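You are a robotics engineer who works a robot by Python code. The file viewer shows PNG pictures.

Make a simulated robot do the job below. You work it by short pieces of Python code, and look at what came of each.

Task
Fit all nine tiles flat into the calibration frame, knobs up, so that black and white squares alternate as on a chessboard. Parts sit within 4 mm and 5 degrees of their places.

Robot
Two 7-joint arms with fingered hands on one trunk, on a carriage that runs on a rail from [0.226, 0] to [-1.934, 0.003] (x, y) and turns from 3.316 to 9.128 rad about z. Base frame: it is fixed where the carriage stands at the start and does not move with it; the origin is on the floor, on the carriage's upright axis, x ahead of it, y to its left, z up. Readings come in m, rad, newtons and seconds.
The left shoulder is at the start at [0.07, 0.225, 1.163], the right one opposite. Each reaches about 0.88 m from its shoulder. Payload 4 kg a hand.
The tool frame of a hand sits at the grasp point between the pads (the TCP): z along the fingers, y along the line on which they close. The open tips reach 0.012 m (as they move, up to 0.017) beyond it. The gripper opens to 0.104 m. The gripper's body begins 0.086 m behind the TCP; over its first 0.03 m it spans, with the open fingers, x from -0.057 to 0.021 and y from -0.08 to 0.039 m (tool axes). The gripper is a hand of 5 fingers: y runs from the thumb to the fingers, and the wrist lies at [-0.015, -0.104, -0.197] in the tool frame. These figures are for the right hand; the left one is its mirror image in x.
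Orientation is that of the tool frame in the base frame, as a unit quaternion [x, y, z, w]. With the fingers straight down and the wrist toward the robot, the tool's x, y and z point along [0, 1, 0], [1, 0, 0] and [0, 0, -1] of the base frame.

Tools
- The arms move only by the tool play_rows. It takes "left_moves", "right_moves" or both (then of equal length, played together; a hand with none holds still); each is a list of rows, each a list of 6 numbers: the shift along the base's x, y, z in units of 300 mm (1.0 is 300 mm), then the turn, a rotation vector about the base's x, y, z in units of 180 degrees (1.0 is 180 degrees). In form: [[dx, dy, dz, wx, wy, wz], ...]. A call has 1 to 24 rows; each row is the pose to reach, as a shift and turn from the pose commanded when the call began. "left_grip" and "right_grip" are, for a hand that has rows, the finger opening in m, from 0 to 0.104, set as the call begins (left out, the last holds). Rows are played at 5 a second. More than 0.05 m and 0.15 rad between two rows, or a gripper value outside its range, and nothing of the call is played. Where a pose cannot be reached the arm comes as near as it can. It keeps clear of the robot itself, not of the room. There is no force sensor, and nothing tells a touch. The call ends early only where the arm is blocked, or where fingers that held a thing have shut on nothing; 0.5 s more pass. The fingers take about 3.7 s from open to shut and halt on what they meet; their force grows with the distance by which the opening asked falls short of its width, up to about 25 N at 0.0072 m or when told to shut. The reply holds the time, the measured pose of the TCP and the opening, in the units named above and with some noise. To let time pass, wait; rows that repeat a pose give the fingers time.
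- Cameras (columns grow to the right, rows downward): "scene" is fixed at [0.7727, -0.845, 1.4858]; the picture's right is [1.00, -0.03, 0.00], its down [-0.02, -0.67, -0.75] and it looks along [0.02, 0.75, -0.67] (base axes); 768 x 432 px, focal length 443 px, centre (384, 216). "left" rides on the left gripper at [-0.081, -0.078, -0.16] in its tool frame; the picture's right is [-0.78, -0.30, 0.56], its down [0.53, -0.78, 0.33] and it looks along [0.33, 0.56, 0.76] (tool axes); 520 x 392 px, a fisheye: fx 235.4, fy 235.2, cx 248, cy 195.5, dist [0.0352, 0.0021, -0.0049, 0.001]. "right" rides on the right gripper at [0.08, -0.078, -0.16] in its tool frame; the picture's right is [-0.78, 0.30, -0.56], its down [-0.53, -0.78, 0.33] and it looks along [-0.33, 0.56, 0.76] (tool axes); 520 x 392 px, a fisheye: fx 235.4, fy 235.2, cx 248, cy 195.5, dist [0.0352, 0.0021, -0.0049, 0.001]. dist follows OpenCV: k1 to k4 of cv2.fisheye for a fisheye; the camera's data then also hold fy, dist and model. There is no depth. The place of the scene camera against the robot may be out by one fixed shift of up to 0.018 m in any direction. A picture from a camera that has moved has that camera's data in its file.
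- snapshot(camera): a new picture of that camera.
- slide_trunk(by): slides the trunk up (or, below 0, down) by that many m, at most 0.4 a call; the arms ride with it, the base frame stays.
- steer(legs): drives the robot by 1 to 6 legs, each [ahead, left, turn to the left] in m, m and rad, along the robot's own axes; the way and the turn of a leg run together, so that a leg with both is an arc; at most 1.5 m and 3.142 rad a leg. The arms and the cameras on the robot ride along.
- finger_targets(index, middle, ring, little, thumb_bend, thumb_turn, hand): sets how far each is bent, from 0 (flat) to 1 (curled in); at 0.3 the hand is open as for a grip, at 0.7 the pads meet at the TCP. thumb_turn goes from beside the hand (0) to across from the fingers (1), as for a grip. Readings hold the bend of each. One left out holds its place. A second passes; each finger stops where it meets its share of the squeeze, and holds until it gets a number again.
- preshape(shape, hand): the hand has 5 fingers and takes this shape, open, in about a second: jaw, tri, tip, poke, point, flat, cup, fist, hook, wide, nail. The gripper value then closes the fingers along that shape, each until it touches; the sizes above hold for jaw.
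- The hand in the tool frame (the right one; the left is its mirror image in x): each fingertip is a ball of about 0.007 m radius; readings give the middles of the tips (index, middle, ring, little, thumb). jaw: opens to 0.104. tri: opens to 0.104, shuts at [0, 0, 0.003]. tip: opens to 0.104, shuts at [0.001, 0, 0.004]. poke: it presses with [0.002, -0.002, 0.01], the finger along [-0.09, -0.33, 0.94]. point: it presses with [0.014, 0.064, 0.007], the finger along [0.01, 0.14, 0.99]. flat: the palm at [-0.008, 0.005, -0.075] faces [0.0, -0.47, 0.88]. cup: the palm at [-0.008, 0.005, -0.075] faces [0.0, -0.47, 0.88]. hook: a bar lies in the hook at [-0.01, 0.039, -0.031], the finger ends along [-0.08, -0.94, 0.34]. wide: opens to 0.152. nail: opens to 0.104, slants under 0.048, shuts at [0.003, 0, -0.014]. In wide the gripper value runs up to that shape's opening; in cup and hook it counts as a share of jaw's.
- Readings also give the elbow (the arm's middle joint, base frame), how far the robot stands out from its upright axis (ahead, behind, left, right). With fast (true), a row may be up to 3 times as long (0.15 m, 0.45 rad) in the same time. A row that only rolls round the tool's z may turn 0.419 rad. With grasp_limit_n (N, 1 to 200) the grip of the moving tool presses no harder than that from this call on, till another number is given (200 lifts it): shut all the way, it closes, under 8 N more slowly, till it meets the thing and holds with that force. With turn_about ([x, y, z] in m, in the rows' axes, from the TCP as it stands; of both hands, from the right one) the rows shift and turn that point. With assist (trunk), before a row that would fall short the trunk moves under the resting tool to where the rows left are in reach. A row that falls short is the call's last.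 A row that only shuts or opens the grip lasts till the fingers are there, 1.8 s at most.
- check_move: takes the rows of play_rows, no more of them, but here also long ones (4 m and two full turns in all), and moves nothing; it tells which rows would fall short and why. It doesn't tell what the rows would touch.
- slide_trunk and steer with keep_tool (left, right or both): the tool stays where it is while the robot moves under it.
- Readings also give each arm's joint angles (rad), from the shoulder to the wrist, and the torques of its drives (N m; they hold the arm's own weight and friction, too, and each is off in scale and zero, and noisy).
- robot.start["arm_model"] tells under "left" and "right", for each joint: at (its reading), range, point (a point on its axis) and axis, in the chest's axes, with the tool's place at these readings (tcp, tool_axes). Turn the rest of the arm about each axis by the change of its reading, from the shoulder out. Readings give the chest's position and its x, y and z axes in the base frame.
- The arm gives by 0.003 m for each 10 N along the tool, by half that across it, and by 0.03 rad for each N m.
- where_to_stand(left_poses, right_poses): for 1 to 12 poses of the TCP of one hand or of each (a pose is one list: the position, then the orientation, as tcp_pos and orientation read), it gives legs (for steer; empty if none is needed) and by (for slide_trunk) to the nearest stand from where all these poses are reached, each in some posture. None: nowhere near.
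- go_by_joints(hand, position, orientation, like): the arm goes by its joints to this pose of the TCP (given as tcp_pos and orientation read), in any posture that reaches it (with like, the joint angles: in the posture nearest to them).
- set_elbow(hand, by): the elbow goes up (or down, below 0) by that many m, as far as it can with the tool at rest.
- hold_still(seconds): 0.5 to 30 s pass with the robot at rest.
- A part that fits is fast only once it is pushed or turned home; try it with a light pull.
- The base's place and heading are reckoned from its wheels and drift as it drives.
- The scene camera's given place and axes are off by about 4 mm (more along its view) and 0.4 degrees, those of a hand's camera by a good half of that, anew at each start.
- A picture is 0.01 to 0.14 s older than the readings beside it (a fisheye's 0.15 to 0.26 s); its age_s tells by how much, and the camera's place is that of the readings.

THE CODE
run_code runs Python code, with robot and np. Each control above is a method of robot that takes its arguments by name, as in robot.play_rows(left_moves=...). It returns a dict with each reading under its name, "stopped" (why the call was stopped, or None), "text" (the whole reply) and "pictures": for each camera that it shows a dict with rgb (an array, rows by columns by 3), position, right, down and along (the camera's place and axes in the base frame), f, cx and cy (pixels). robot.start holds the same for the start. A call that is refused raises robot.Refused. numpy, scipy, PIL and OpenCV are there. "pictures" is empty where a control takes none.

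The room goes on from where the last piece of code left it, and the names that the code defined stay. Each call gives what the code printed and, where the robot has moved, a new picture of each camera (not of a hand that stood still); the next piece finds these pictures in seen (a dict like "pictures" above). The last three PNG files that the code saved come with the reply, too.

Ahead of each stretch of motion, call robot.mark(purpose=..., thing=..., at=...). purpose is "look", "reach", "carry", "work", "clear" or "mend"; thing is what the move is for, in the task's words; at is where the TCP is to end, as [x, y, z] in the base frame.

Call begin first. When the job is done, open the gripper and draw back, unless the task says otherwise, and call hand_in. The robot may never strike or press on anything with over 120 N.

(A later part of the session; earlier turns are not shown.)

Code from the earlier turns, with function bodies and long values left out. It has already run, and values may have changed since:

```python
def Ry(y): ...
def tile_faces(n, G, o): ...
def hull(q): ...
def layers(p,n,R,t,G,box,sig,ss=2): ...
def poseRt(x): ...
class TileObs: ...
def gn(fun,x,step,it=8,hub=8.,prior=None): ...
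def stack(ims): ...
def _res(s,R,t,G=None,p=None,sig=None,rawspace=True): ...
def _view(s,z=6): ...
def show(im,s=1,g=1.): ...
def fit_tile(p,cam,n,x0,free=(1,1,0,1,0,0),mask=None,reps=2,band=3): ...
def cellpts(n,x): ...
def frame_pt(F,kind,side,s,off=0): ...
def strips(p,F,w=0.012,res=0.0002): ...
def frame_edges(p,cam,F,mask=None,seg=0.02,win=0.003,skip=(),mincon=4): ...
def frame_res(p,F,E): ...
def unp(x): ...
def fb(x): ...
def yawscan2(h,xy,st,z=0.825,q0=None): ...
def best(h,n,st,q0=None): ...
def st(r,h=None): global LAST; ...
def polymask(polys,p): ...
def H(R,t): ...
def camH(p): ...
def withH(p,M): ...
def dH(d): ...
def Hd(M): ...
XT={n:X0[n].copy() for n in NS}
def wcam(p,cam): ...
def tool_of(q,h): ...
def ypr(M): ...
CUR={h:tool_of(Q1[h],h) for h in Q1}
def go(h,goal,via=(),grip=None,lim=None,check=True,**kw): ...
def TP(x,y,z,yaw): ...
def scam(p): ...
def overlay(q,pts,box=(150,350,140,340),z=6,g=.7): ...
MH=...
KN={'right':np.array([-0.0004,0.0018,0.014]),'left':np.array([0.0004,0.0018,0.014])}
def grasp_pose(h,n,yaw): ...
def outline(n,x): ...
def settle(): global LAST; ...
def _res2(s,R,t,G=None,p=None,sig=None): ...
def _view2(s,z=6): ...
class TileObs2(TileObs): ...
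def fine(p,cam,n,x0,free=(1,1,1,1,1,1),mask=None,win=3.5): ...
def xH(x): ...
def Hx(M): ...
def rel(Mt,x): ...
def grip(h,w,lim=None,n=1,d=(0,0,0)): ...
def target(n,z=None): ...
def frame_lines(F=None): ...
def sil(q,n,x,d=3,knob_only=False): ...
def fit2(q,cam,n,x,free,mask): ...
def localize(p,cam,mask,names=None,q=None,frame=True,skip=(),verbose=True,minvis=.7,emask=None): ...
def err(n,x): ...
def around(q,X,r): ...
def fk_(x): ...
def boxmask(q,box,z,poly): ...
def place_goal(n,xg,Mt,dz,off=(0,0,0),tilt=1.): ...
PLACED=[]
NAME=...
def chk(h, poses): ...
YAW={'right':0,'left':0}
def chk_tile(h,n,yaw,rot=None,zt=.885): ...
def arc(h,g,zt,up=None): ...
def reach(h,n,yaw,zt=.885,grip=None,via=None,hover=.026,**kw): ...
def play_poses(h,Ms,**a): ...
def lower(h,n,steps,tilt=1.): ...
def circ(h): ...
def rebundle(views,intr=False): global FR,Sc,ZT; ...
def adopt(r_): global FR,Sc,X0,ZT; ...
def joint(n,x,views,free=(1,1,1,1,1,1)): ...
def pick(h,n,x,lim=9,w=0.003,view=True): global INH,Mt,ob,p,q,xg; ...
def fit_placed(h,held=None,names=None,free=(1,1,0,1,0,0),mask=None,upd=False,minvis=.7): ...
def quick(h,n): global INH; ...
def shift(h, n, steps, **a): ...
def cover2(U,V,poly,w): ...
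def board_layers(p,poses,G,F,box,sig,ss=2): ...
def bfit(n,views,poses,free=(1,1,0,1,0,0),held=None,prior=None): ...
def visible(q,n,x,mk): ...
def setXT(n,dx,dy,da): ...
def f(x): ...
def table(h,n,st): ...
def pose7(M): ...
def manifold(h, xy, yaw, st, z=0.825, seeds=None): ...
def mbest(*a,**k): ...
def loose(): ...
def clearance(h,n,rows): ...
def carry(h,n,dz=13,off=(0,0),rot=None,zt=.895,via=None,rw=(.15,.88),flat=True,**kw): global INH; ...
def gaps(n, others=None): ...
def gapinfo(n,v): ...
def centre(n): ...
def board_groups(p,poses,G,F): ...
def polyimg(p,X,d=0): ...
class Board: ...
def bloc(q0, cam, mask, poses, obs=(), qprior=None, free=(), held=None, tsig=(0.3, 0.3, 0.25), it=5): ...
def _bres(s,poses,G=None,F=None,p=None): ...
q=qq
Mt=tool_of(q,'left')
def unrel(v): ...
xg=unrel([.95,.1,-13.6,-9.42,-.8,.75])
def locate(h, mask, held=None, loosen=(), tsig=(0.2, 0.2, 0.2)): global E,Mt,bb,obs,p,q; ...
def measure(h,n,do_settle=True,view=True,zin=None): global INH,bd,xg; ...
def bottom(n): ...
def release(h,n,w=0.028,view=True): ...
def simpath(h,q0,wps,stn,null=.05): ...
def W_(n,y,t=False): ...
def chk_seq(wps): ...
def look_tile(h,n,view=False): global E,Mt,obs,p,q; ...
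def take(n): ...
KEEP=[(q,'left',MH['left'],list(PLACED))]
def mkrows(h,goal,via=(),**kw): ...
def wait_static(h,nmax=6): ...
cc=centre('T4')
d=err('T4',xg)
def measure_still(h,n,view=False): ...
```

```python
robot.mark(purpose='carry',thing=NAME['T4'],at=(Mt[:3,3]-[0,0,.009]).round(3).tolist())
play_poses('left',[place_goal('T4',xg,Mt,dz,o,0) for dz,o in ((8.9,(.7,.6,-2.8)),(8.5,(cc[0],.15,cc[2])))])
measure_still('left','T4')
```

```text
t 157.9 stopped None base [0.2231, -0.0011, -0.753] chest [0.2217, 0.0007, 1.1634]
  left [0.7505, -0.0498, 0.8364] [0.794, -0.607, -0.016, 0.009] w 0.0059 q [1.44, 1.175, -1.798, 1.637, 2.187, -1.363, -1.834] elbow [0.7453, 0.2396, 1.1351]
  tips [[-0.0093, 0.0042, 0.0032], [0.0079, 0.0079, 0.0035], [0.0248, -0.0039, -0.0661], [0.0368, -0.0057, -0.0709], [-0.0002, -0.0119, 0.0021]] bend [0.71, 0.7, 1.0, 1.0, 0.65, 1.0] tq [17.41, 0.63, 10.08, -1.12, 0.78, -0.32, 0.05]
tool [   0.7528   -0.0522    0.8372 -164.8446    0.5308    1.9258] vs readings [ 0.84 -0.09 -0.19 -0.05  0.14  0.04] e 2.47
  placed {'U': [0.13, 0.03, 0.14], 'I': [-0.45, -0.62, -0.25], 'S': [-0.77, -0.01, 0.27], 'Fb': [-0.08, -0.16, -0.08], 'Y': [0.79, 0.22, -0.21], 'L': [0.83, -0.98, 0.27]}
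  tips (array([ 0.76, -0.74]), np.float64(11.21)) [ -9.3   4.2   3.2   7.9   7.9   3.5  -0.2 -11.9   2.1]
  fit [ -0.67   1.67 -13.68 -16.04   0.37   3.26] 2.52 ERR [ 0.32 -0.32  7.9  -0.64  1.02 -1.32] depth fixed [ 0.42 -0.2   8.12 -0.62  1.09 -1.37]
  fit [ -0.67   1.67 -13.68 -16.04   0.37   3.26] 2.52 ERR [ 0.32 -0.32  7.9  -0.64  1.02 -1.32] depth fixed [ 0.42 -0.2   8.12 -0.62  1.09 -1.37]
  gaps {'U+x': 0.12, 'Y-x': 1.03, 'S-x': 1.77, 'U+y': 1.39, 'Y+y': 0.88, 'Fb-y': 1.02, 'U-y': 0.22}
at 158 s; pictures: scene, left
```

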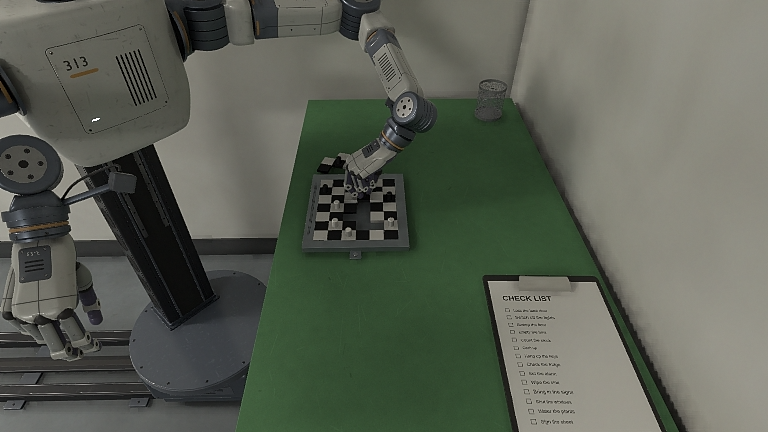

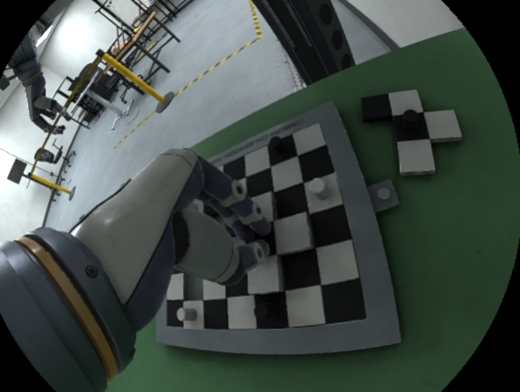

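```python
play_poses('left',[place_goal('T4',xg,Mt,dz,(.25,-.05,-.25),0) for dz in (6.3,4.6)])
measure('left','T4')
```

```text
t 159.2 stopped None base [0.2231, -0.0011, -0.753] chest [0.2218, 0.0004, 1.1634]
  left [0.7502, -0.0499, 0.8333] [0.797, -0.604, -0.016, 0.009] w 0.0044 q [1.433, 1.175, -1.799, 1.635, 2.185, -1.353, -1.834] elbow [0.7429, 0.2406, 1.136]
  tips [[-0.0097, 0.0042, 0.0047], [0.0079, 0.0079, 0.0035], [0.0248, -0.0039, -0.0661], [0.0368, -0.0057, -0.0709], [-0.0002, -0.0119, 0.0021]] bend [0.7, 0.7, 1.0, 1.0, 0.65, 1.0] tq [17.42, -0.29, 9.51, -1.39, 0.63, -0.32, -0.03]
tool [   0.7528   -0.0519    0.8335 -164.3751    0.4871    1.995 ] vs readings [ 1.28  0.37  0.91 -0.05  0.18 -0.05] e 2.63
  placed {'U': [0.15, 0.12, 0.1], 'S': [-0.68, 0.08, 0.21], 'Fb': [-0.01, -0.18, 0.0], 'Y': [0.83, 0.24, -0.21], 'L': [0.79, -0.82, 0.21]}
  tips (array([ 0.5 , -0.63]), np.float64(11.29)) [ -9.7   4.2   4.7   7.9   7.9   3.5  -0.2 -11.9   2.1]
  fit [ -0.61   1.91 -14.14 -16.13   1.37   3.06] 2.55 ERR [ 0.32 -0.18  3.72 -0.24 -0.01 -1.32] depth fixed [ 0.52  0.05  4.18 -0.17  0.16 -1.46]
  fit [ -0.61   1.91 -14.14 -16.13   1.37   3.06] 2.55 ERR [ 0.32 -0.18  3.72 -0.24 -0.01 -1.32] depth fixed [ 0.52  0.05  4.18 -0.17  0.15 -1.46]
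  gaps {'U+x': 0.43, 'Y-x': 0.93, 'S-x': 1.88, 'U+y': 1.27, 'Y+y': 1.18, 'Fb-y': 0.93, 'U-y': 0.55}
at 160 s; pictures: scene, left, v74.png
```

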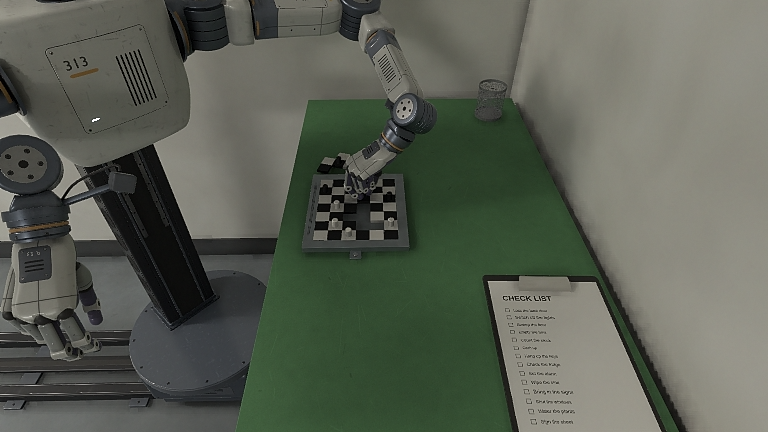

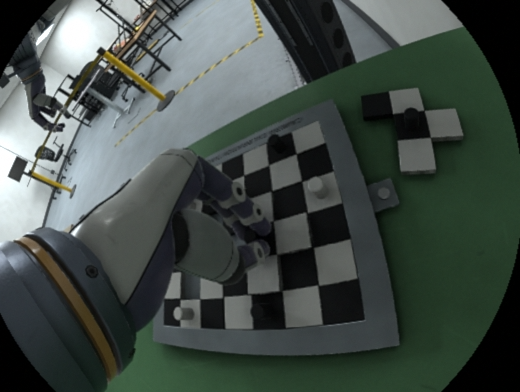

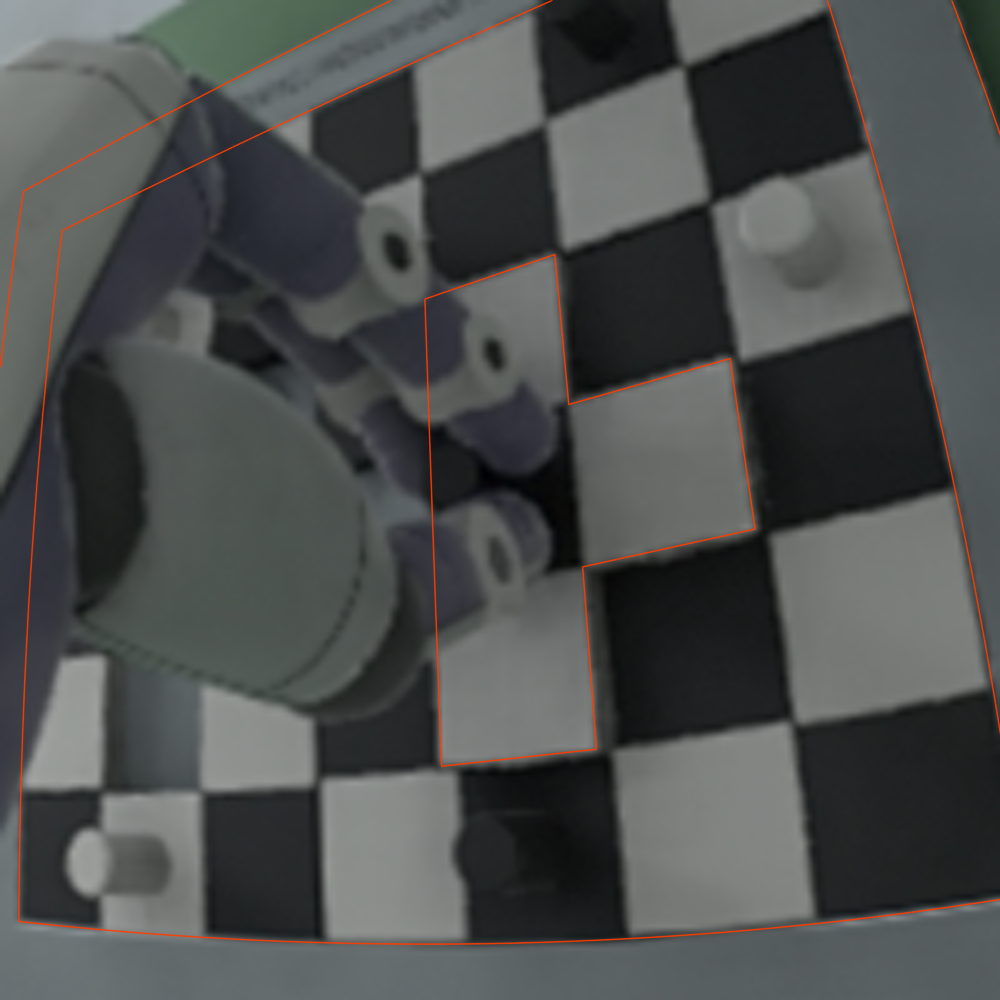

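```python
take('T4')
shift('left','T4',[(2,.3,.2),(0.4,.3,.4)])
release('left','T4',w=0.026); KEEP.append((q,'left',MH['left'],list(PLACED)))
for m,x in release.poses.items(): XT[m]=x
cc=centre('Fa'); print(cc,gapinfo('Fa',cc))
for y in (-190,-170,-150): print('Fa',y,chk_tile('left','Fa',y,rot=106.5)[:200])
```

```text
t 160.5 stopped None base [0.2231, -0.0011, -0.753] chest [0.2218, 0.0004, 1.1634]
  left [0.7505, -0.0492, 0.8297] [0.797, -0.604, -0.016, 0.009] w 0.0044 q [1.428, 1.173, -1.799, 1.63, 2.185, -1.349, -1.838] elbow [0.7419, 0.2367, 1.1379]
  tips [[-0.0097, 0.0042, 0.0047], [0.0079, 0.0079, 0.0035], [0.0248, -0.0039, -0.0661], [0.0368, -0.0057, -0.0709], [-0.0002, -0.0119, 0.0021]] bend [0.7, 0.7, 1.0, 1.0, 0.65, 1.0] tq [17.65, 0.02, 9.35, -1.01, 0.64, -0.33, 0.0]
t 162.0 stopped None base [0.2231, -0.0011, -0.753] chest [0.2218, 0.0004, 1.1634]
  left [0.7503, -0.0492, 0.8298] [0.797, -0.604, -0.016, 0.009] w 0.0279 q [1.428, 1.173, -1.799, 1.63, 2.185, -1.349, -1.838] elbow [0.7419, 0.2367, 1.1379]
  tips [[-0.0079, 0.0199, 0.0036], [0.008, 0.0201, 0.0046], [0.0243, -0.0077, -0.0561], [0.0373, -0.0082, -0.0625], [-0.0002, -0.0211, 0.0033]] bend [0.6, 0.6, 0.95, 0.97, 0.59, 1.0] tq [17.9, 0.54, 9.4, -1.35, 0.66, -0.38, 0.0]
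tool [   0.7532   -0.0519    0.8312 -164.3789    0.4704    1.9709] vs readings [ 0.88 -0.43  2.34  0.01  0.1  -0.01] e 2.39
  placed {'U': [0.58, 0.05, 0.03], 'S': [-0.74, 0.07, 0.21], 'Fb': [-0.03, -0.19, 0.01], 'Y': [0.81, 0.21, -0.2], 'L': [0.78, -0.9, 0.24], 'T4': [0.85, -0.57, 0.18]}
free fit [ 0.65 -0.78 -0.52  0.14  0.01  0.02] 2.37
[ 0.13 -0.57 -0.53] {'L+x': 1.32, 'U+x': 1.04, 'T5-x': 1.11, 'Fb-x': 1.01, 'L+y': 0.62, 'Fb+y': 0.97, 'T4+y': 0.81, 'I-y': 0.7, 'T5-y': 0.68}
Fa -190 every row is in reach
Fa -170 every row is in reach
Fa -150 every row is in reach
at 162 s; pictures: scene, left, v75.png
```

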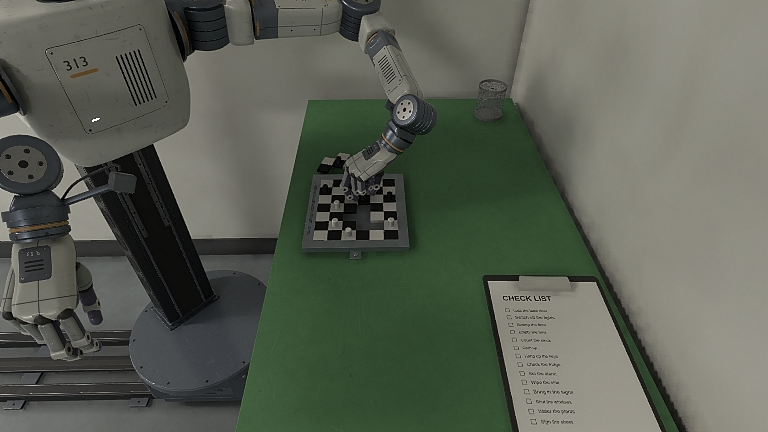

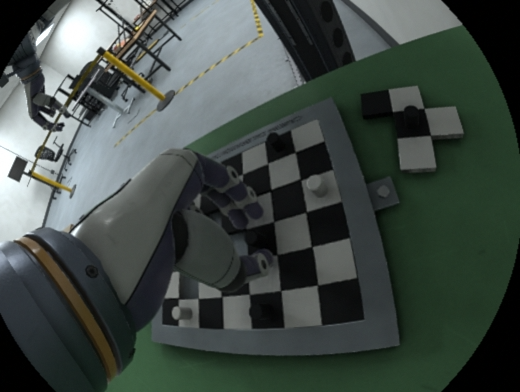

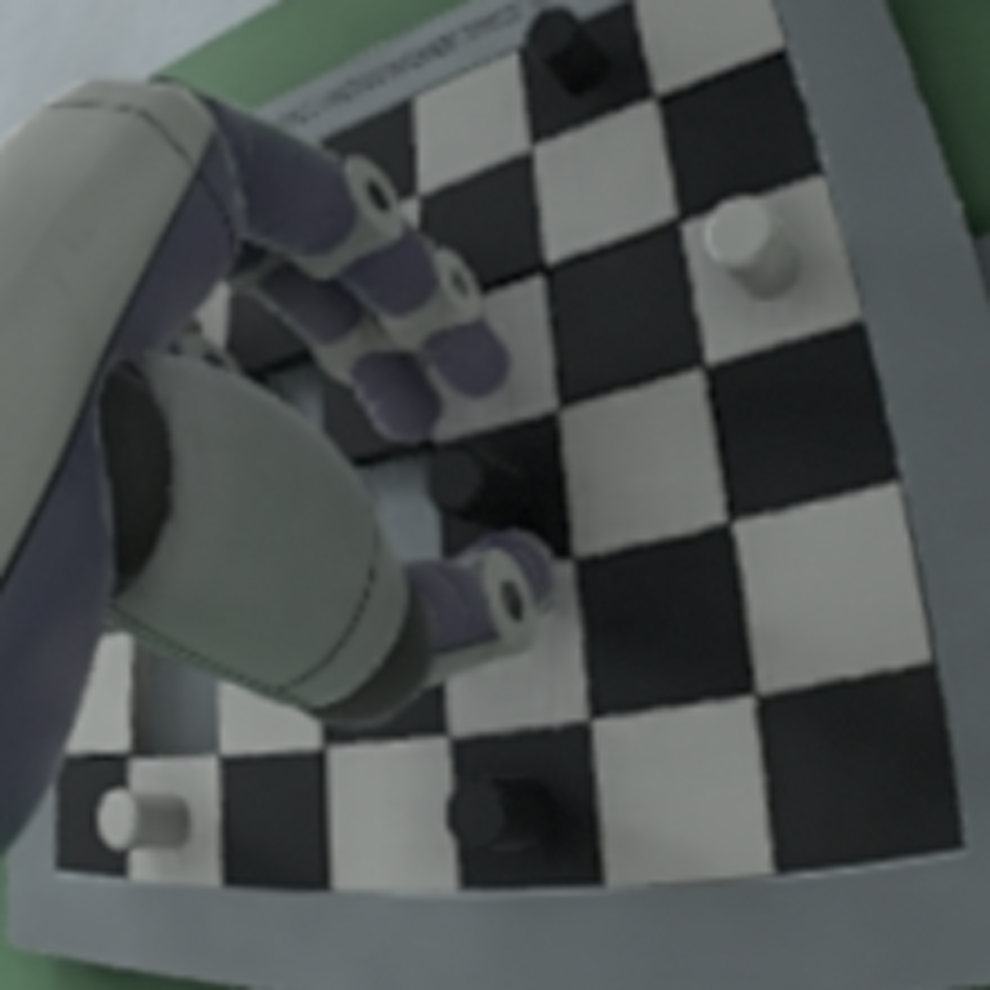

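```python
KN['left']=np.array([-0.0003,0.0018,0.014])
x,e=reach('left','Fa',-170,rw=(.1,.95))
if e<5 and np.linalg.norm((x-XT['Fa'])[:2])<.002 and np.linalg.norm(Mt[:2,3]-x[:2])<.007: pick('left','Fa',x,lim=10,w=0.0)
```

```text
8 rows t 164.0 stopped None base [0.2231, -0.0011, -0.753] chest [0.2219, -0.0005, 1.1613]
  left [0.6865, 0.1048, 0.8479] [0.765, -0.644, 0.0, 0.003] w 0.0279 q [1.449, 1.662, -1.834, 2.025, 2.037, -1.44, -1.986] elbow [0.6507, 0.3735, 1.1576]
  tips [[-0.0079, 0.0199, 0.0036], [0.008, 0.0201, 0.0046], [0.0245, -0.0077, -0.055], [0.0366, -0.01, -0.0609], [-0.0002, -0.0211, 0.0033]] bend [0.6, 0.6, 0.95, 0.96, 0.59, 1.0] tq [6.48, 0.11, 8.24, -1.21, 0.57, -0.39, 0.06]
left tiles [('Fa', 2.4, 0.1)] shift mm [ 0.9 -0.1  1.2] rot mrad [-3.3 -2.2 -1.8]
   edges ['i0 n3 0.00', 'i1 n6 0.10']
tool [   0.6898    0.1024    0.85   -170.3166   -0.4751   -0.0966]
Fa moved by [-0.03 -0.02  0.   -0.2 ] 2.5
4 rows t 165.8 stopped None base [0.2231, -0.0011, -0.753] chest [0.2217, -0.0005, 1.1613]
  left [0.6866, 0.1045, 0.8238] [0.768, -0.641, -0.003, -0.001] w 0.0279 q [1.403, 1.625, -1.869, 1.993, 2.018, -1.368, -2.004] elbow [0.6583, 0.367, 1.1563]
  tips [[-0.0079, 0.0199, 0.0036], [0.008, 0.0201, 0.0046], [0.0245, -0.0077, -0.055], [0.0366, -0.01, -0.0609], [-0.0002, -0.0211, 0.0033]] bend [0.6, 0.6, 0.95, 0.96, 0.59, 1.0] tq [7.62, 2.06, 8.36, -0.81, 0.63, -0.45, -0.01]
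t 167.8 stopped None base [0.2231, -0.0011, -0.753] chest [0.2217, -0.0005, 1.1613]
  left [0.6866, 0.1045, 0.8236] [0.768, -0.641, -0.003, -0.001] w 0.0048 q [1.403, 1.625, -1.869, 1.993, 2.019, -1.368, -2.005] elbow [0.6583, 0.367, 1.1563]
  tips [[-0.0094, 0.0083, 0.0039], [0.0086, 0.0058, 0.0037], [0.0245, -0.0075, -0.0607], [0.0359, -0.0081, -0.067], [-0.0002, -0.0115, 0.0028]] bend [0.69, 0.7, 0.99, 1.0, 0.66, 1.0] tq [7.47, 0.83, 8.21, -0.91, 0.59, -0.45, 0.0]
tips circle (array([-1.38, -0.01]), np.float64(11.55))
tips circle (array([-1.38, -0.01]), np.float64(11.55)) [[-0.0094, 0.0083, 0.0039], [0.0086, 0.0058, 0.0037], [0.0248, -0.0056, -0.0639], [0.0371, -0.007, -0.0693], [-0.0002, -0.0115, 0.0028]] 0.0044
left tiles [] shift mm [1.7 4.3 2.8] rot mrad [-0.6  0.6  0.9]
   edges ['i1 n5 0.09', 'o1 n3 -0.07']
tool [   0.6924    0.1044    0.8272 -169.7918   -0.1109    0.0602] planned knob [  4.68   1.55 -17.37 152.75  -0.1    0.08]
gripped [  0.33  -1.3  -14.47 152.83   0.51  -0.12] 2.15 [0.0687 0.1895 0.1373]
at 168 s; pictures: scene, left, v76.png
```

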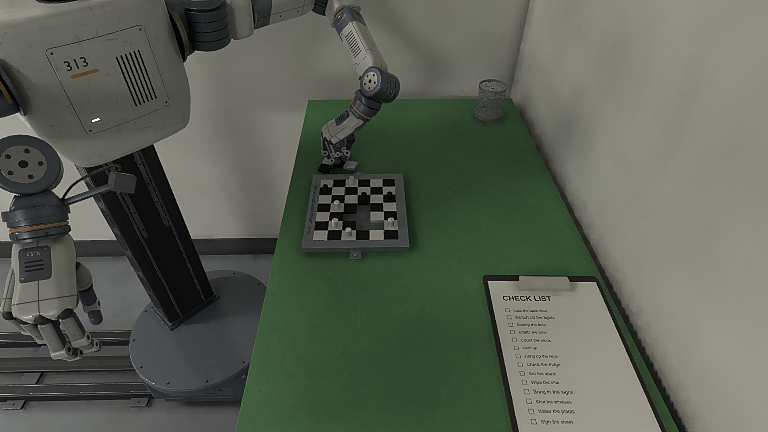

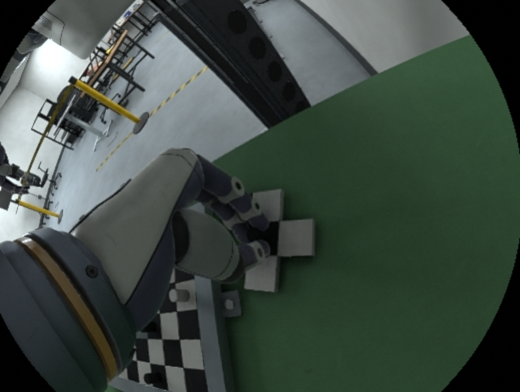

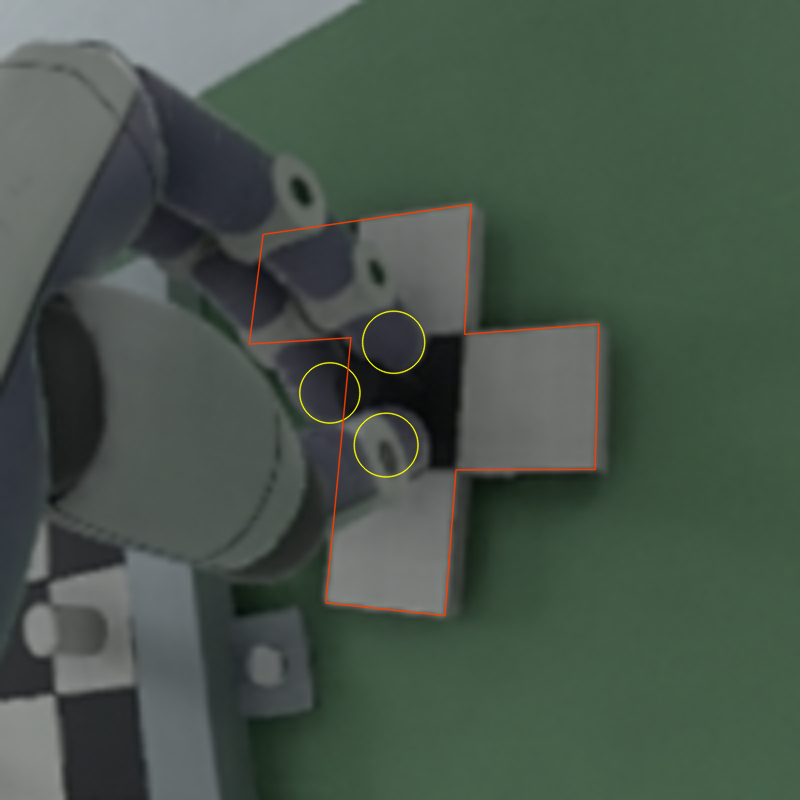

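```python
d=np.array([.6895,.1022,.8245])-Mt[:3,3]; Mt[:3,3]+=d; xg[:3]+=d; CUR['left']=Mt.copy()
print(ypr(Mt), xg.round(4), YAW)
from PIL import Image
Image.fromarray(robot.snapshot(camera='left')['pictures']['left']['rgb']).resize((1040,784)).save('l.png')
Image.fromarray(robot.snapshot(camera='scene')['pictures']['scene']['rgb']).resize((1536,864)).save('s.png')
```

```text
[   0.6895    0.1022    0.8245 -169.7918   -0.1109    0.0602] [  0.6889   0.1034   0.81   -16.9658  -0.6335   0.0844] {'right': np.float64(-50.82488272454617), 'left': -170}
at 168 s; pictures: l.png, s.png
```

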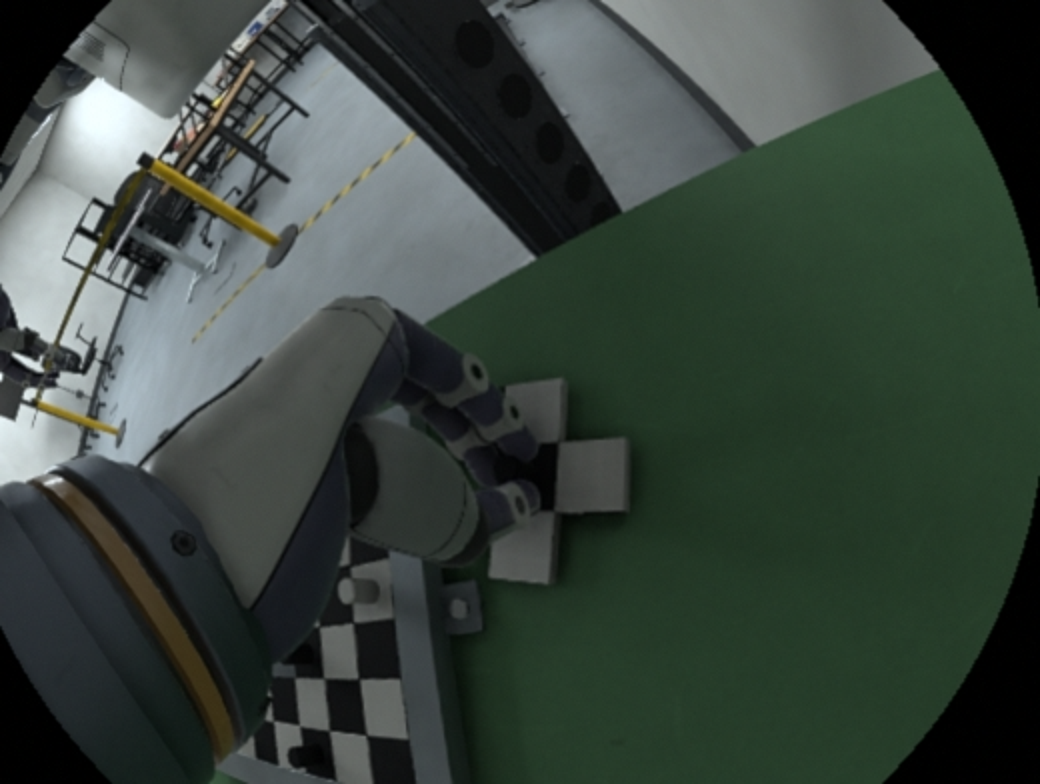

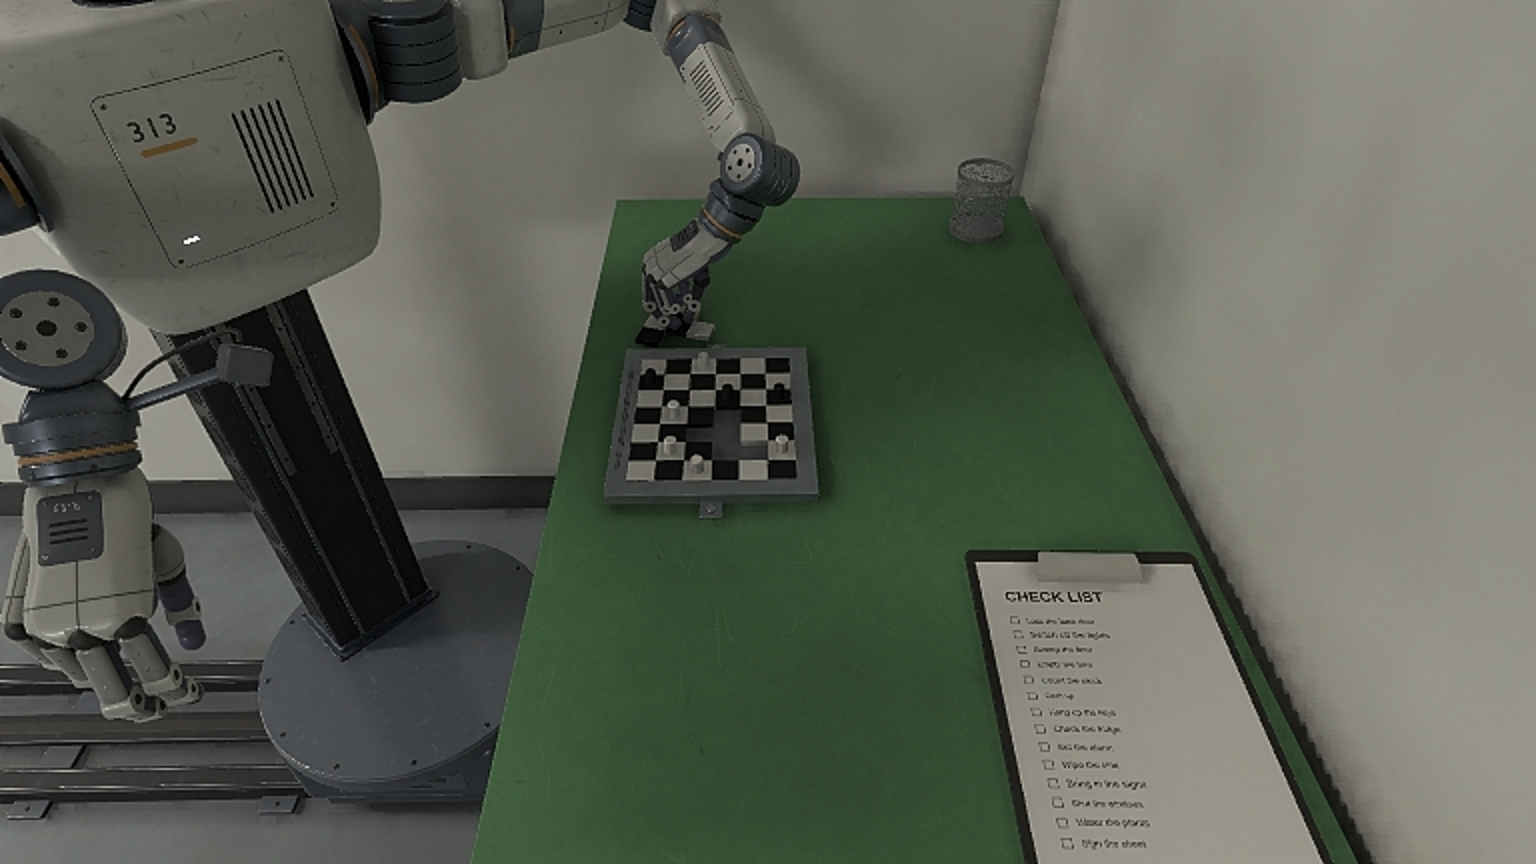

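```python
carry('left','Fa',13,(0,-.5),rot=106.5)
measure_still('left','Fa',view=True)
```

```text
least distance to a knob 7.5
18 rows t 172.4 stopped None base [0.2231, -0.0011, -0.753] chest [0.2216, 0.0005, 1.1632]
  left [0.7499, -0.1102, 0.842] [0.972, 0.233, -0.003, 0.001] w 0.0052 q [1.405, 1.349, -1.824, 2.183, 0.822, -0.735, 0.806] elbow [0.718, 0.2947, 1.1452]
  tips [[-0.0069, 0.0075, 0.0043], [0.0086, 0.0058, 0.0037], [0.0254, -0.005, -0.0649], [0.0369, -0.005, -0.0703], [-0.0002, -0.0121, 0.002]] bend [0.68, 0.7, 1.0, 1.0, 0.66, 1.0] tq [13.78, 1.3, 9.64, -0.43, -0.41, 0.24, 0.02]
tool [  0.7519  -0.1125   0.8421 -63.0519  -0.0237   0.4663] vs readings [0.38 0.51 1.11 0.   0.06 0.13] e 2.61
  placed {'U': [0.64, -0.08, -0.14], 'I': [-0.45, -0.68, 0.07], 'S': [-0.57, 0.43, 0.02], 'Fb': [-0.03, -0.06, -0.22], 'T5': [-0.41, -0.3, -0.04], 'Y': [0.88, 0.41, -0.35], 'T4': [1.01, -0.42, 0.21]}
  tips (array([ 0.  , -1.09]), np.float64(11.02)) [ -6.9   7.5   4.3   8.6   5.8   3.7  -0.2 -12.1   2. ]
  fit [  0.02  -1.12 -14.14 153.63   2.26   3.1 ] 3.67 ERR [-1.97  0.21 12.41  0.83  3.76 -0.14] depth fixed [-1.86  0.2  12.09  0.75  3.41  0.37]
  fit [  0.02  -1.13 -14.13 153.63   2.27   3.1 ] 3.66 ERR [-1.98  0.21 12.42  0.83  3.77 -0.15] depth fixed [-1.85  0.19 12.09  0.72  3.48  0.33]
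  gaps {'L+x': 3.15, 'U+x': 3.78, 'T5-x': -0.36, 'Fb-x': -1.58, 'L+y': -1.28, 'Fb+y': 0.37, 'T4+y': -0.41, 'I-y': 1.96, 'T5-y': 1.11}
at 173 s; pictures: scene, left, v77.png
```

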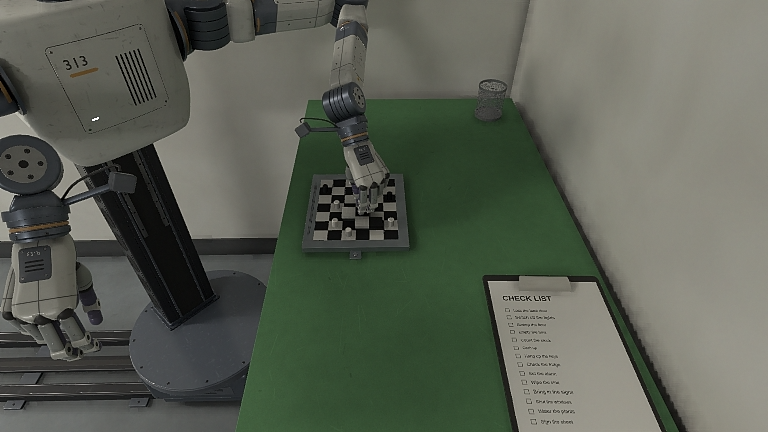

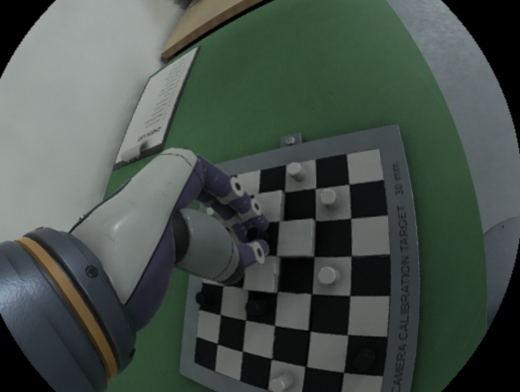

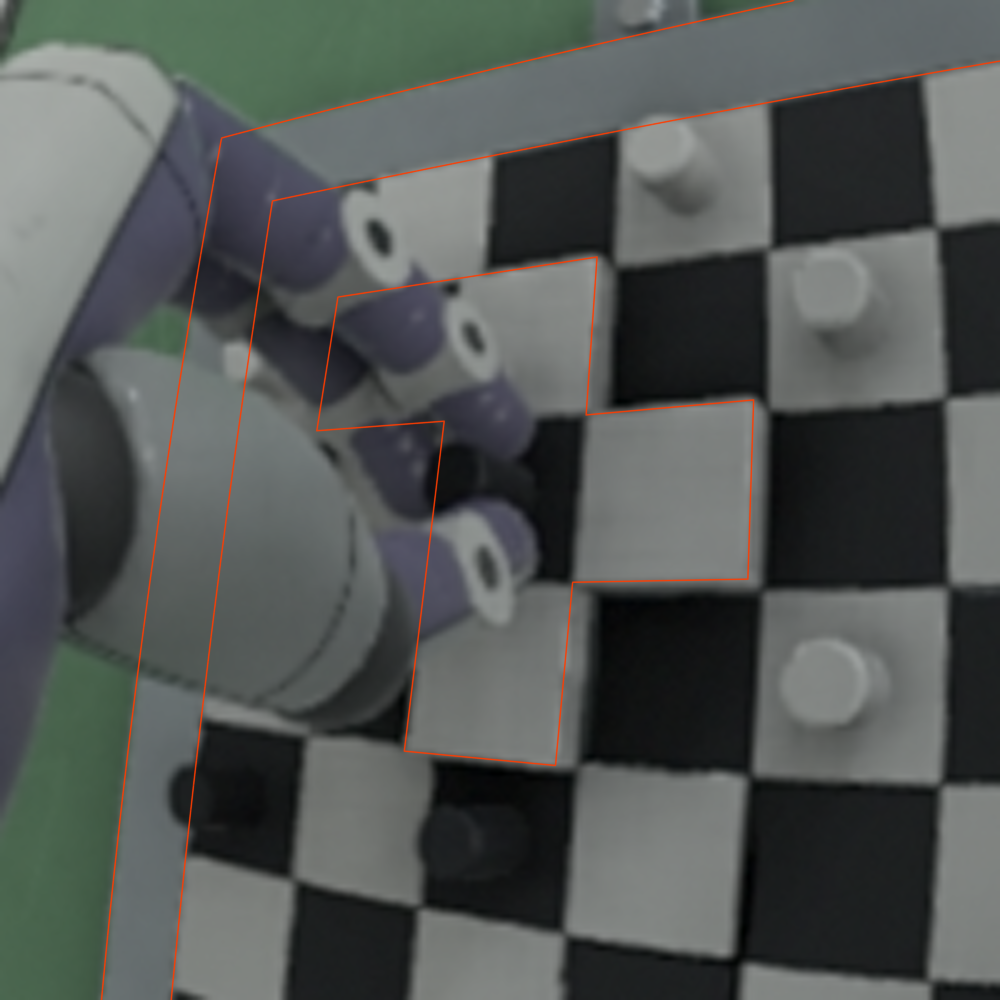

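```python
take('Fa'); cc=centre('Fa'); print(cc, gapinfo('Fa',cc))
play_poses('left',[place_goal('Fa',xg,Mt,11,cc+[-.8,.3,.5],.6),place_goal('Fa',xg,Mt,8.8,cc,1.)])
measure_still('left','Fa',view=True)
```

```text
[ 0.1  -0.62 -0.41] {'L+x': 1.38, 'U+x': 1.17, 'T5-x': 1.19, 'Fb-x': 1.11, 'L+y': 0.64, 'Fb+y': 1.14, 'T4+y': 0.96, 'I-y': 0.69, 'T5-y': 0.71}
t 173.8 stopped None base [0.2231, -0.0011, -0.753] chest [0.2218, 0.0002, 1.1632]
  left [0.7525, -0.1094, 0.8371] [0.975, 0.221, -0.012, 0.035] w 0.0052 q [1.372, 1.386, -1.831, 2.169, 0.784, -0.614, 0.798] elbow [0.7085, 0.3047, 1.1422]
  tips [[-0.0069, 0.0075, 0.0043], [0.0086, 0.0058, 0.0037], [0.0254, -0.005, -0.0649], [0.0369, -0.005, -0.0703], [-0.0002, -0.0121, 0.002]] bend [0.68, 0.7, 1.0, 1.0, 0.66, 1.0] tq [12.93, 1.72, 9.23, -0.56, -0.28, 0.3, 0.0]
tool [  0.7544  -0.1118   0.8382 -64.4571  -4.0586   0.6633] vs readings [-0.45  1.47 -0.81 -0.11  0.06  0.29] e 2.61
  placed {'U': [0.66, -0.19, -0.08], 'I': [-0.29, -0.88, 0.08], 'S': [-0.56, 0.54, -0.09], 'Fb': [-0.07, -0.07, -0.27], 'T5': [-0.38, -0.36, -0.09], 'Y': [0.89, 0.44, -0.37], 'T4': [0.94, -0.44, 0.06]}
  tips (array([ 0.  , -1.09]), np.float64(11.02)) [ -6.9   7.5   4.3   8.6   5.8   3.7  -0.2 -12.1   2. ]
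  fit [  0.16  -1.   -14.54 153.44   1.9    2.8 ] 3.12 ERR [ 0.62 -0.2   8.21 -0.75 -0.71  0.16] depth fixed [ 0.45 -0.09  8.61 -0.69 -0.52  0.03]
  fit [  0.16  -1.   -14.55 153.44   1.87   2.8 ] 3.12 ERR [ 0.62 -0.2   8.19 -0.75 -0.73  0.18] depth fixed [ 0.43 -0.09  8.61 -0.7  -0.54  0.08]
  gaps {'L+x': 0.8, 'U+x': 0.41, 'T5-x': 1.42, 'Fb-x': 1.52, 'L+y': 0.4, 'Fb+y': 0.54, 'T4+y': 0.54, 'I-y': 0.76, 'T5-y': 1.13}
at 174 s; pictures: scene, left, v78.png
```

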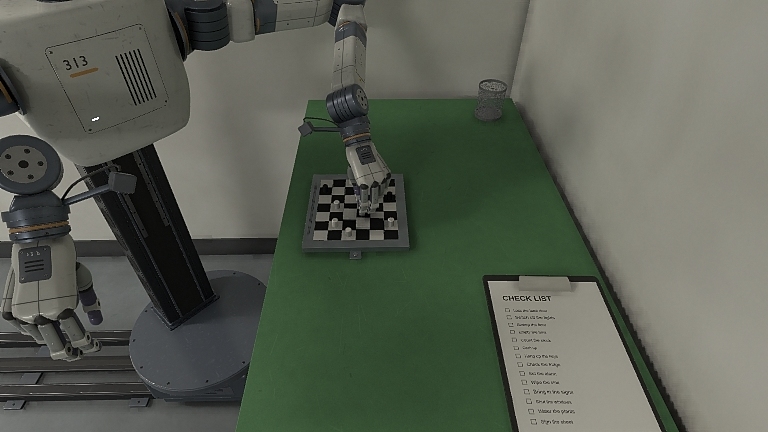

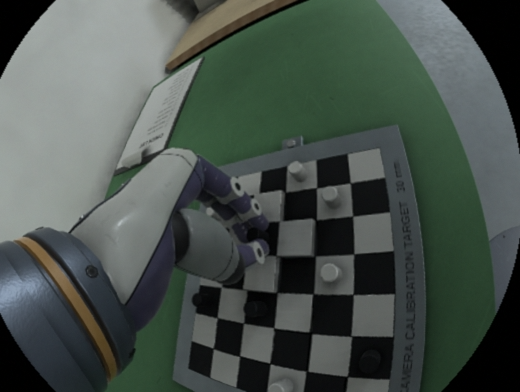

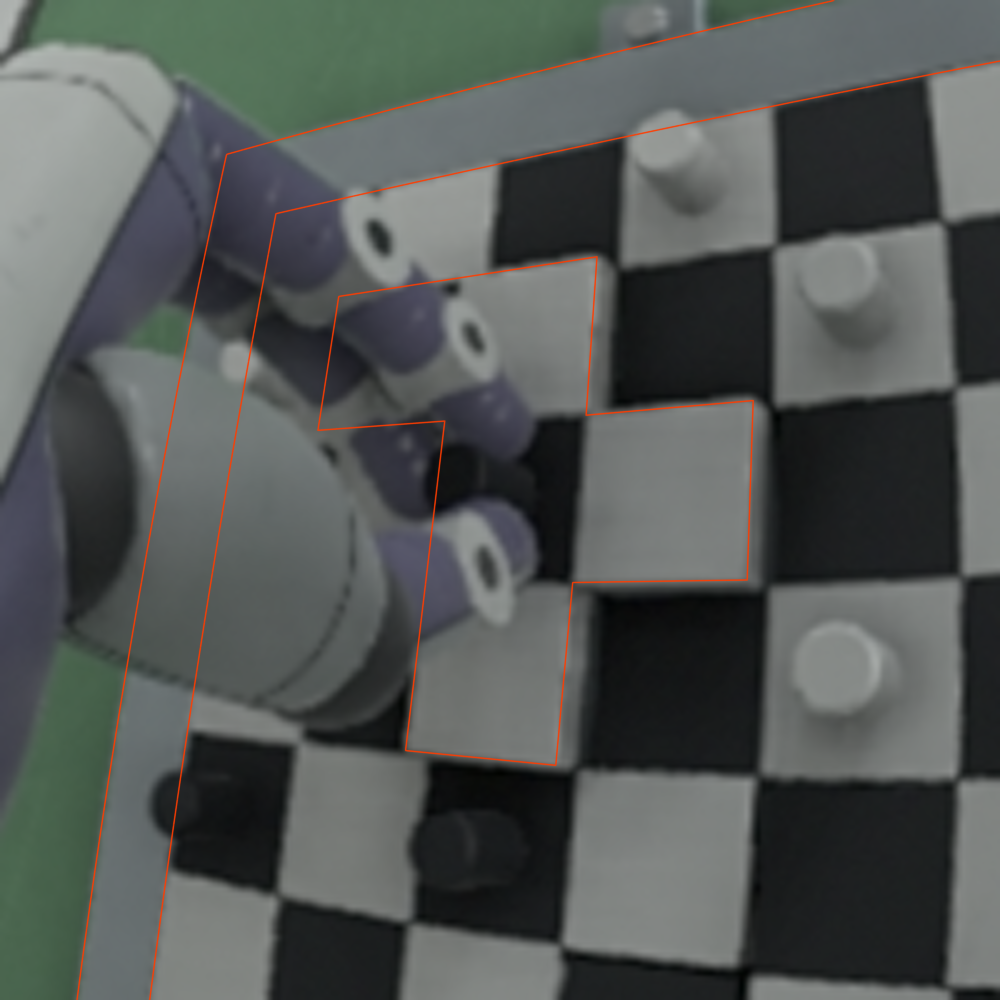

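```python
take('Fa'); print(centre('Fa'))
shift('left','Fa',[(6.5,.3,-.45),(4.3,.3,-.45)])
measure('left','Fa',view=False)
```

```text
[ 0.09 -0.67 -0.38]
t 175.0 stopped None base [0.2231, -0.0011, -0.753] chest [0.2217, 0.0004, 1.1632]
  left [0.7525, -0.1097, 0.8332] [0.975, 0.221, -0.012, 0.035] w 0.0046 q [1.363, 1.381, -1.833, 2.164, 0.771, -0.607, 0.806] elbow [0.7161, 0.3027, 1.1404]
  tips [[-0.0069, 0.0075, 0.0043], [0.0086, 0.0058, 0.0037], [0.0254, -0.005, -0.0649], [0.0369, -0.005, -0.0703], [0.0014, -0.0117, 0.0036]] bend [0.69, 0.7, 1.0, 1.0, 0.66, 1.0] tq [12.6, 0.95, 9.42, -0.67, -0.43, 0.31, 0.05]
tool [  0.7545  -0.1121   0.8345 -64.4805  -4.0141   0.6707] vs readings [-0.73 -0.99  0.63 -0.06 -0.01  0.23] e 2.63
  placed {'U': [0.78, -0.35, -0.06], 'I': [-0.5, -0.99, 0.03], 'S': [-0.54, 0.47, -0.07], 'Fb': [-0.06, 0.08, -0.04], 'T5': [-0.39, -0.43, -0.08], 'Y': [0.92, 0.41, -0.47], 'T4': [1.03, -0.52, 0.1]}
  tips (array([ 0.02, -0.9 ]), np.float64(10.89)) [ -6.9   7.5   4.3   8.6   5.8   3.7   1.4 -11.7   3.6]
  fit [ -0.04  -1.1  -14.8  152.8    0.38   2.  ] 2.85 ERR [ 0.53 -0.34  4.16 -1.45 -2.05  1.19] depth fixed [ 0.4  -0.26  4.42 -1.43 -1.97  1.3 ]
  fit [ -0.04  -1.1  -14.8  152.8    0.38   2.  ] 2.85 ERR [ 0.53 -0.34  4.16 -1.45 -2.05  1.19] depth fixed [ 0.4  -0.26  4.42 -1.43 -1.98  1.29]
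  gaps {'L+x': 0.83, 'U+x': 0.1, 'T5-x': 0.65, 'Fb-x': 1.2, 'L+y': 0.88, 'Fb+y': 0.3, 'T4+y': 0.71, 'I-y': -0.03, 'T5-y': 1.12}
at 176 s; pictures: scene, left
```

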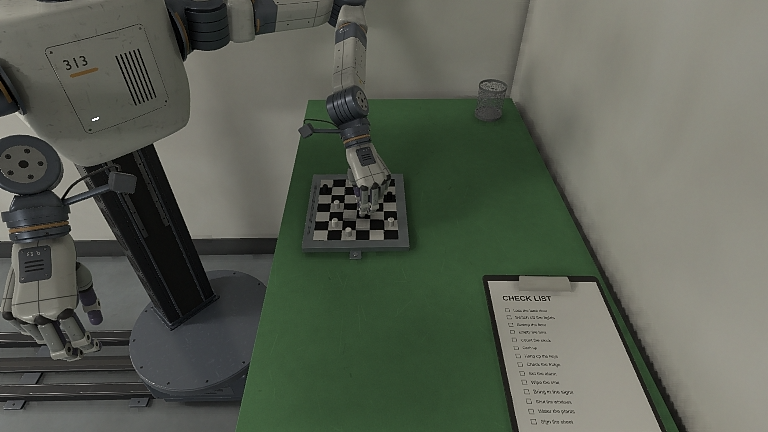

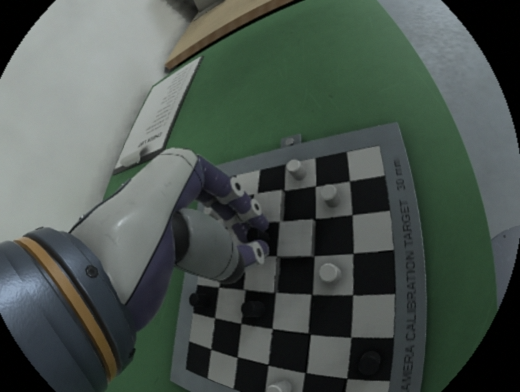

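```python
play_poses('left',[place_goal('Fa',xg,Mt,2.2,[.35,-.5,-1.0],.35),place_goal('Fa',xg,Mt,0.3,[.25,-.55,-.7],.6)])
measure('left','Fa',do_settle=False,view=False)
e_=err('Fa',xg)
if e_[2]<1.6 and abs(e_[4])<2.5 and abs(e_[5])<2.5:
    release('left','Fa',w=0.026)
```

```text
t 176.4 stopped None base [0.2231, -0.0011, -0.753] chest [0.2217, 0.0005, 1.1632]
  left [0.7527, -0.1117, 0.8299] [0.973, 0.228, -0.005, 0.025] w 0.0045 q [1.354, 1.361, -1.827, 2.162, 0.74, -0.644, 0.841] elbow [0.7145, 0.298, 1.1408]
  tips [[-0.0069, 0.0075, 0.0043], [0.0086, 0.0058, 0.0037], [0.0254, -0.005, -0.0649], [0.0369, -0.005, -0.0703], [0.0014, -0.0117, 0.0036]] bend [0.69, 0.7, 1.0, 1.0, 0.66, 1.0] tq [12.83, 1.77, 9.22, -0.27, -0.42, 0.31, 0.05]
tool [  0.7549  -0.1137   0.8309 -63.7342  -2.8126   0.1112] vs readings [ 0.24 -0.7   0.36 -0.1   0.1   0.28] e 2.76
  placed {'U': [0.84, -0.32, 0.04], 'I': [-0.4, -0.96, 0.04], 'S': [-0.55, 0.59, -0.27], 'Fb': [-0.02, 0.14, 0.02], 'T5': [-0.32, -0.47, -0.11], 'Y': [0.94, 0.43, -0.47], 'T4': [1.07, -0.5, 0.1]}
  tips (array([ 0.02, -0.9 ]), np.float64(10.89)) [ -6.9   7.5   4.3   8.6   5.8   3.7   1.4 -11.7   3.6]
  fit [ -0.14  -1.03 -14.79 153.25   0.6    1.96] 2.66 ERR [ 1.04 -1.56  0.56 -0.23 -0.78  0.44] depth fixed [ 1.05 -1.56  0.56 -0.23 -0.78  0.43]
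  fit [ -0.14  -1.03 -14.79 153.25   0.6    1.96] 2.66 ERR [ 1.04 -1.56  0.56 -0.23 -0.79  0.44] depth fixed [ 1.05 -1.56  0.56 -0.23 -0.79  0.43]
  gaps {'L+x': 0.54, 'U+x': 0.45, 'T5-x': 2.21, 'Fb-x': 2.13, 'L+y': 1.63, 'Fb+y': 2.33, 'T4+y': 2.09, 'I-y': -0.13, 'T5-y': -0.27}
t 178.0 stopped None base [0.2231, -0.0011, -0.753] chest [0.2217, 0.0004, 1.1632]
  left [0.7526, -0.1117, 0.8299] [0.973, 0.228, -0.005, 0.025] w 0.0266 q [1.354, 1.361, -1.829, 2.164, 0.74, -0.642, 0.841] elbow [0.7145, 0.298, 1.1408]
  tips [[-0.008, 0.0205, 0.0042], [0.009, 0.0195, 0.0039], [0.0245, -0.0073, -0.0574], [0.0373, -0.0074, -0.0633], [0.0003, -0.0204, 0.0021]] bend [0.6, 0.6, 0.96, 0.97, 0.59, 1.0] tq [13.22, 1.76, 9.22, -0.28, -0.34, 0.24, 0.01]
tool [  0.7546  -0.1134   0.8306 -63.7565  -2.8853   0.0562] vs readings [ 0.05 -0.41  0.09 -0.11  0.03  0.22] e 2.82
  placed {'U': [0.78, -0.21, -0.06], 'I': [-0.38, -0.93, 0.08], 'S': [-0.53, 0.64, -0.28], 'Fb': [-0.1, 0.17, -0.03], 'T5': [-0.4, -0.4, -0.12], 'Y': [0.95, 0.5, -0.49], 'T4': [0.97, -0.46, -0.01], 'Fa': [0.19, -1.12, -0.39]}
free fit [ 0.31 -1.17 -0.14 -0.34  0.1  -0.31] 2.69
at 178 s; pictures: scene, left, v79.png
```

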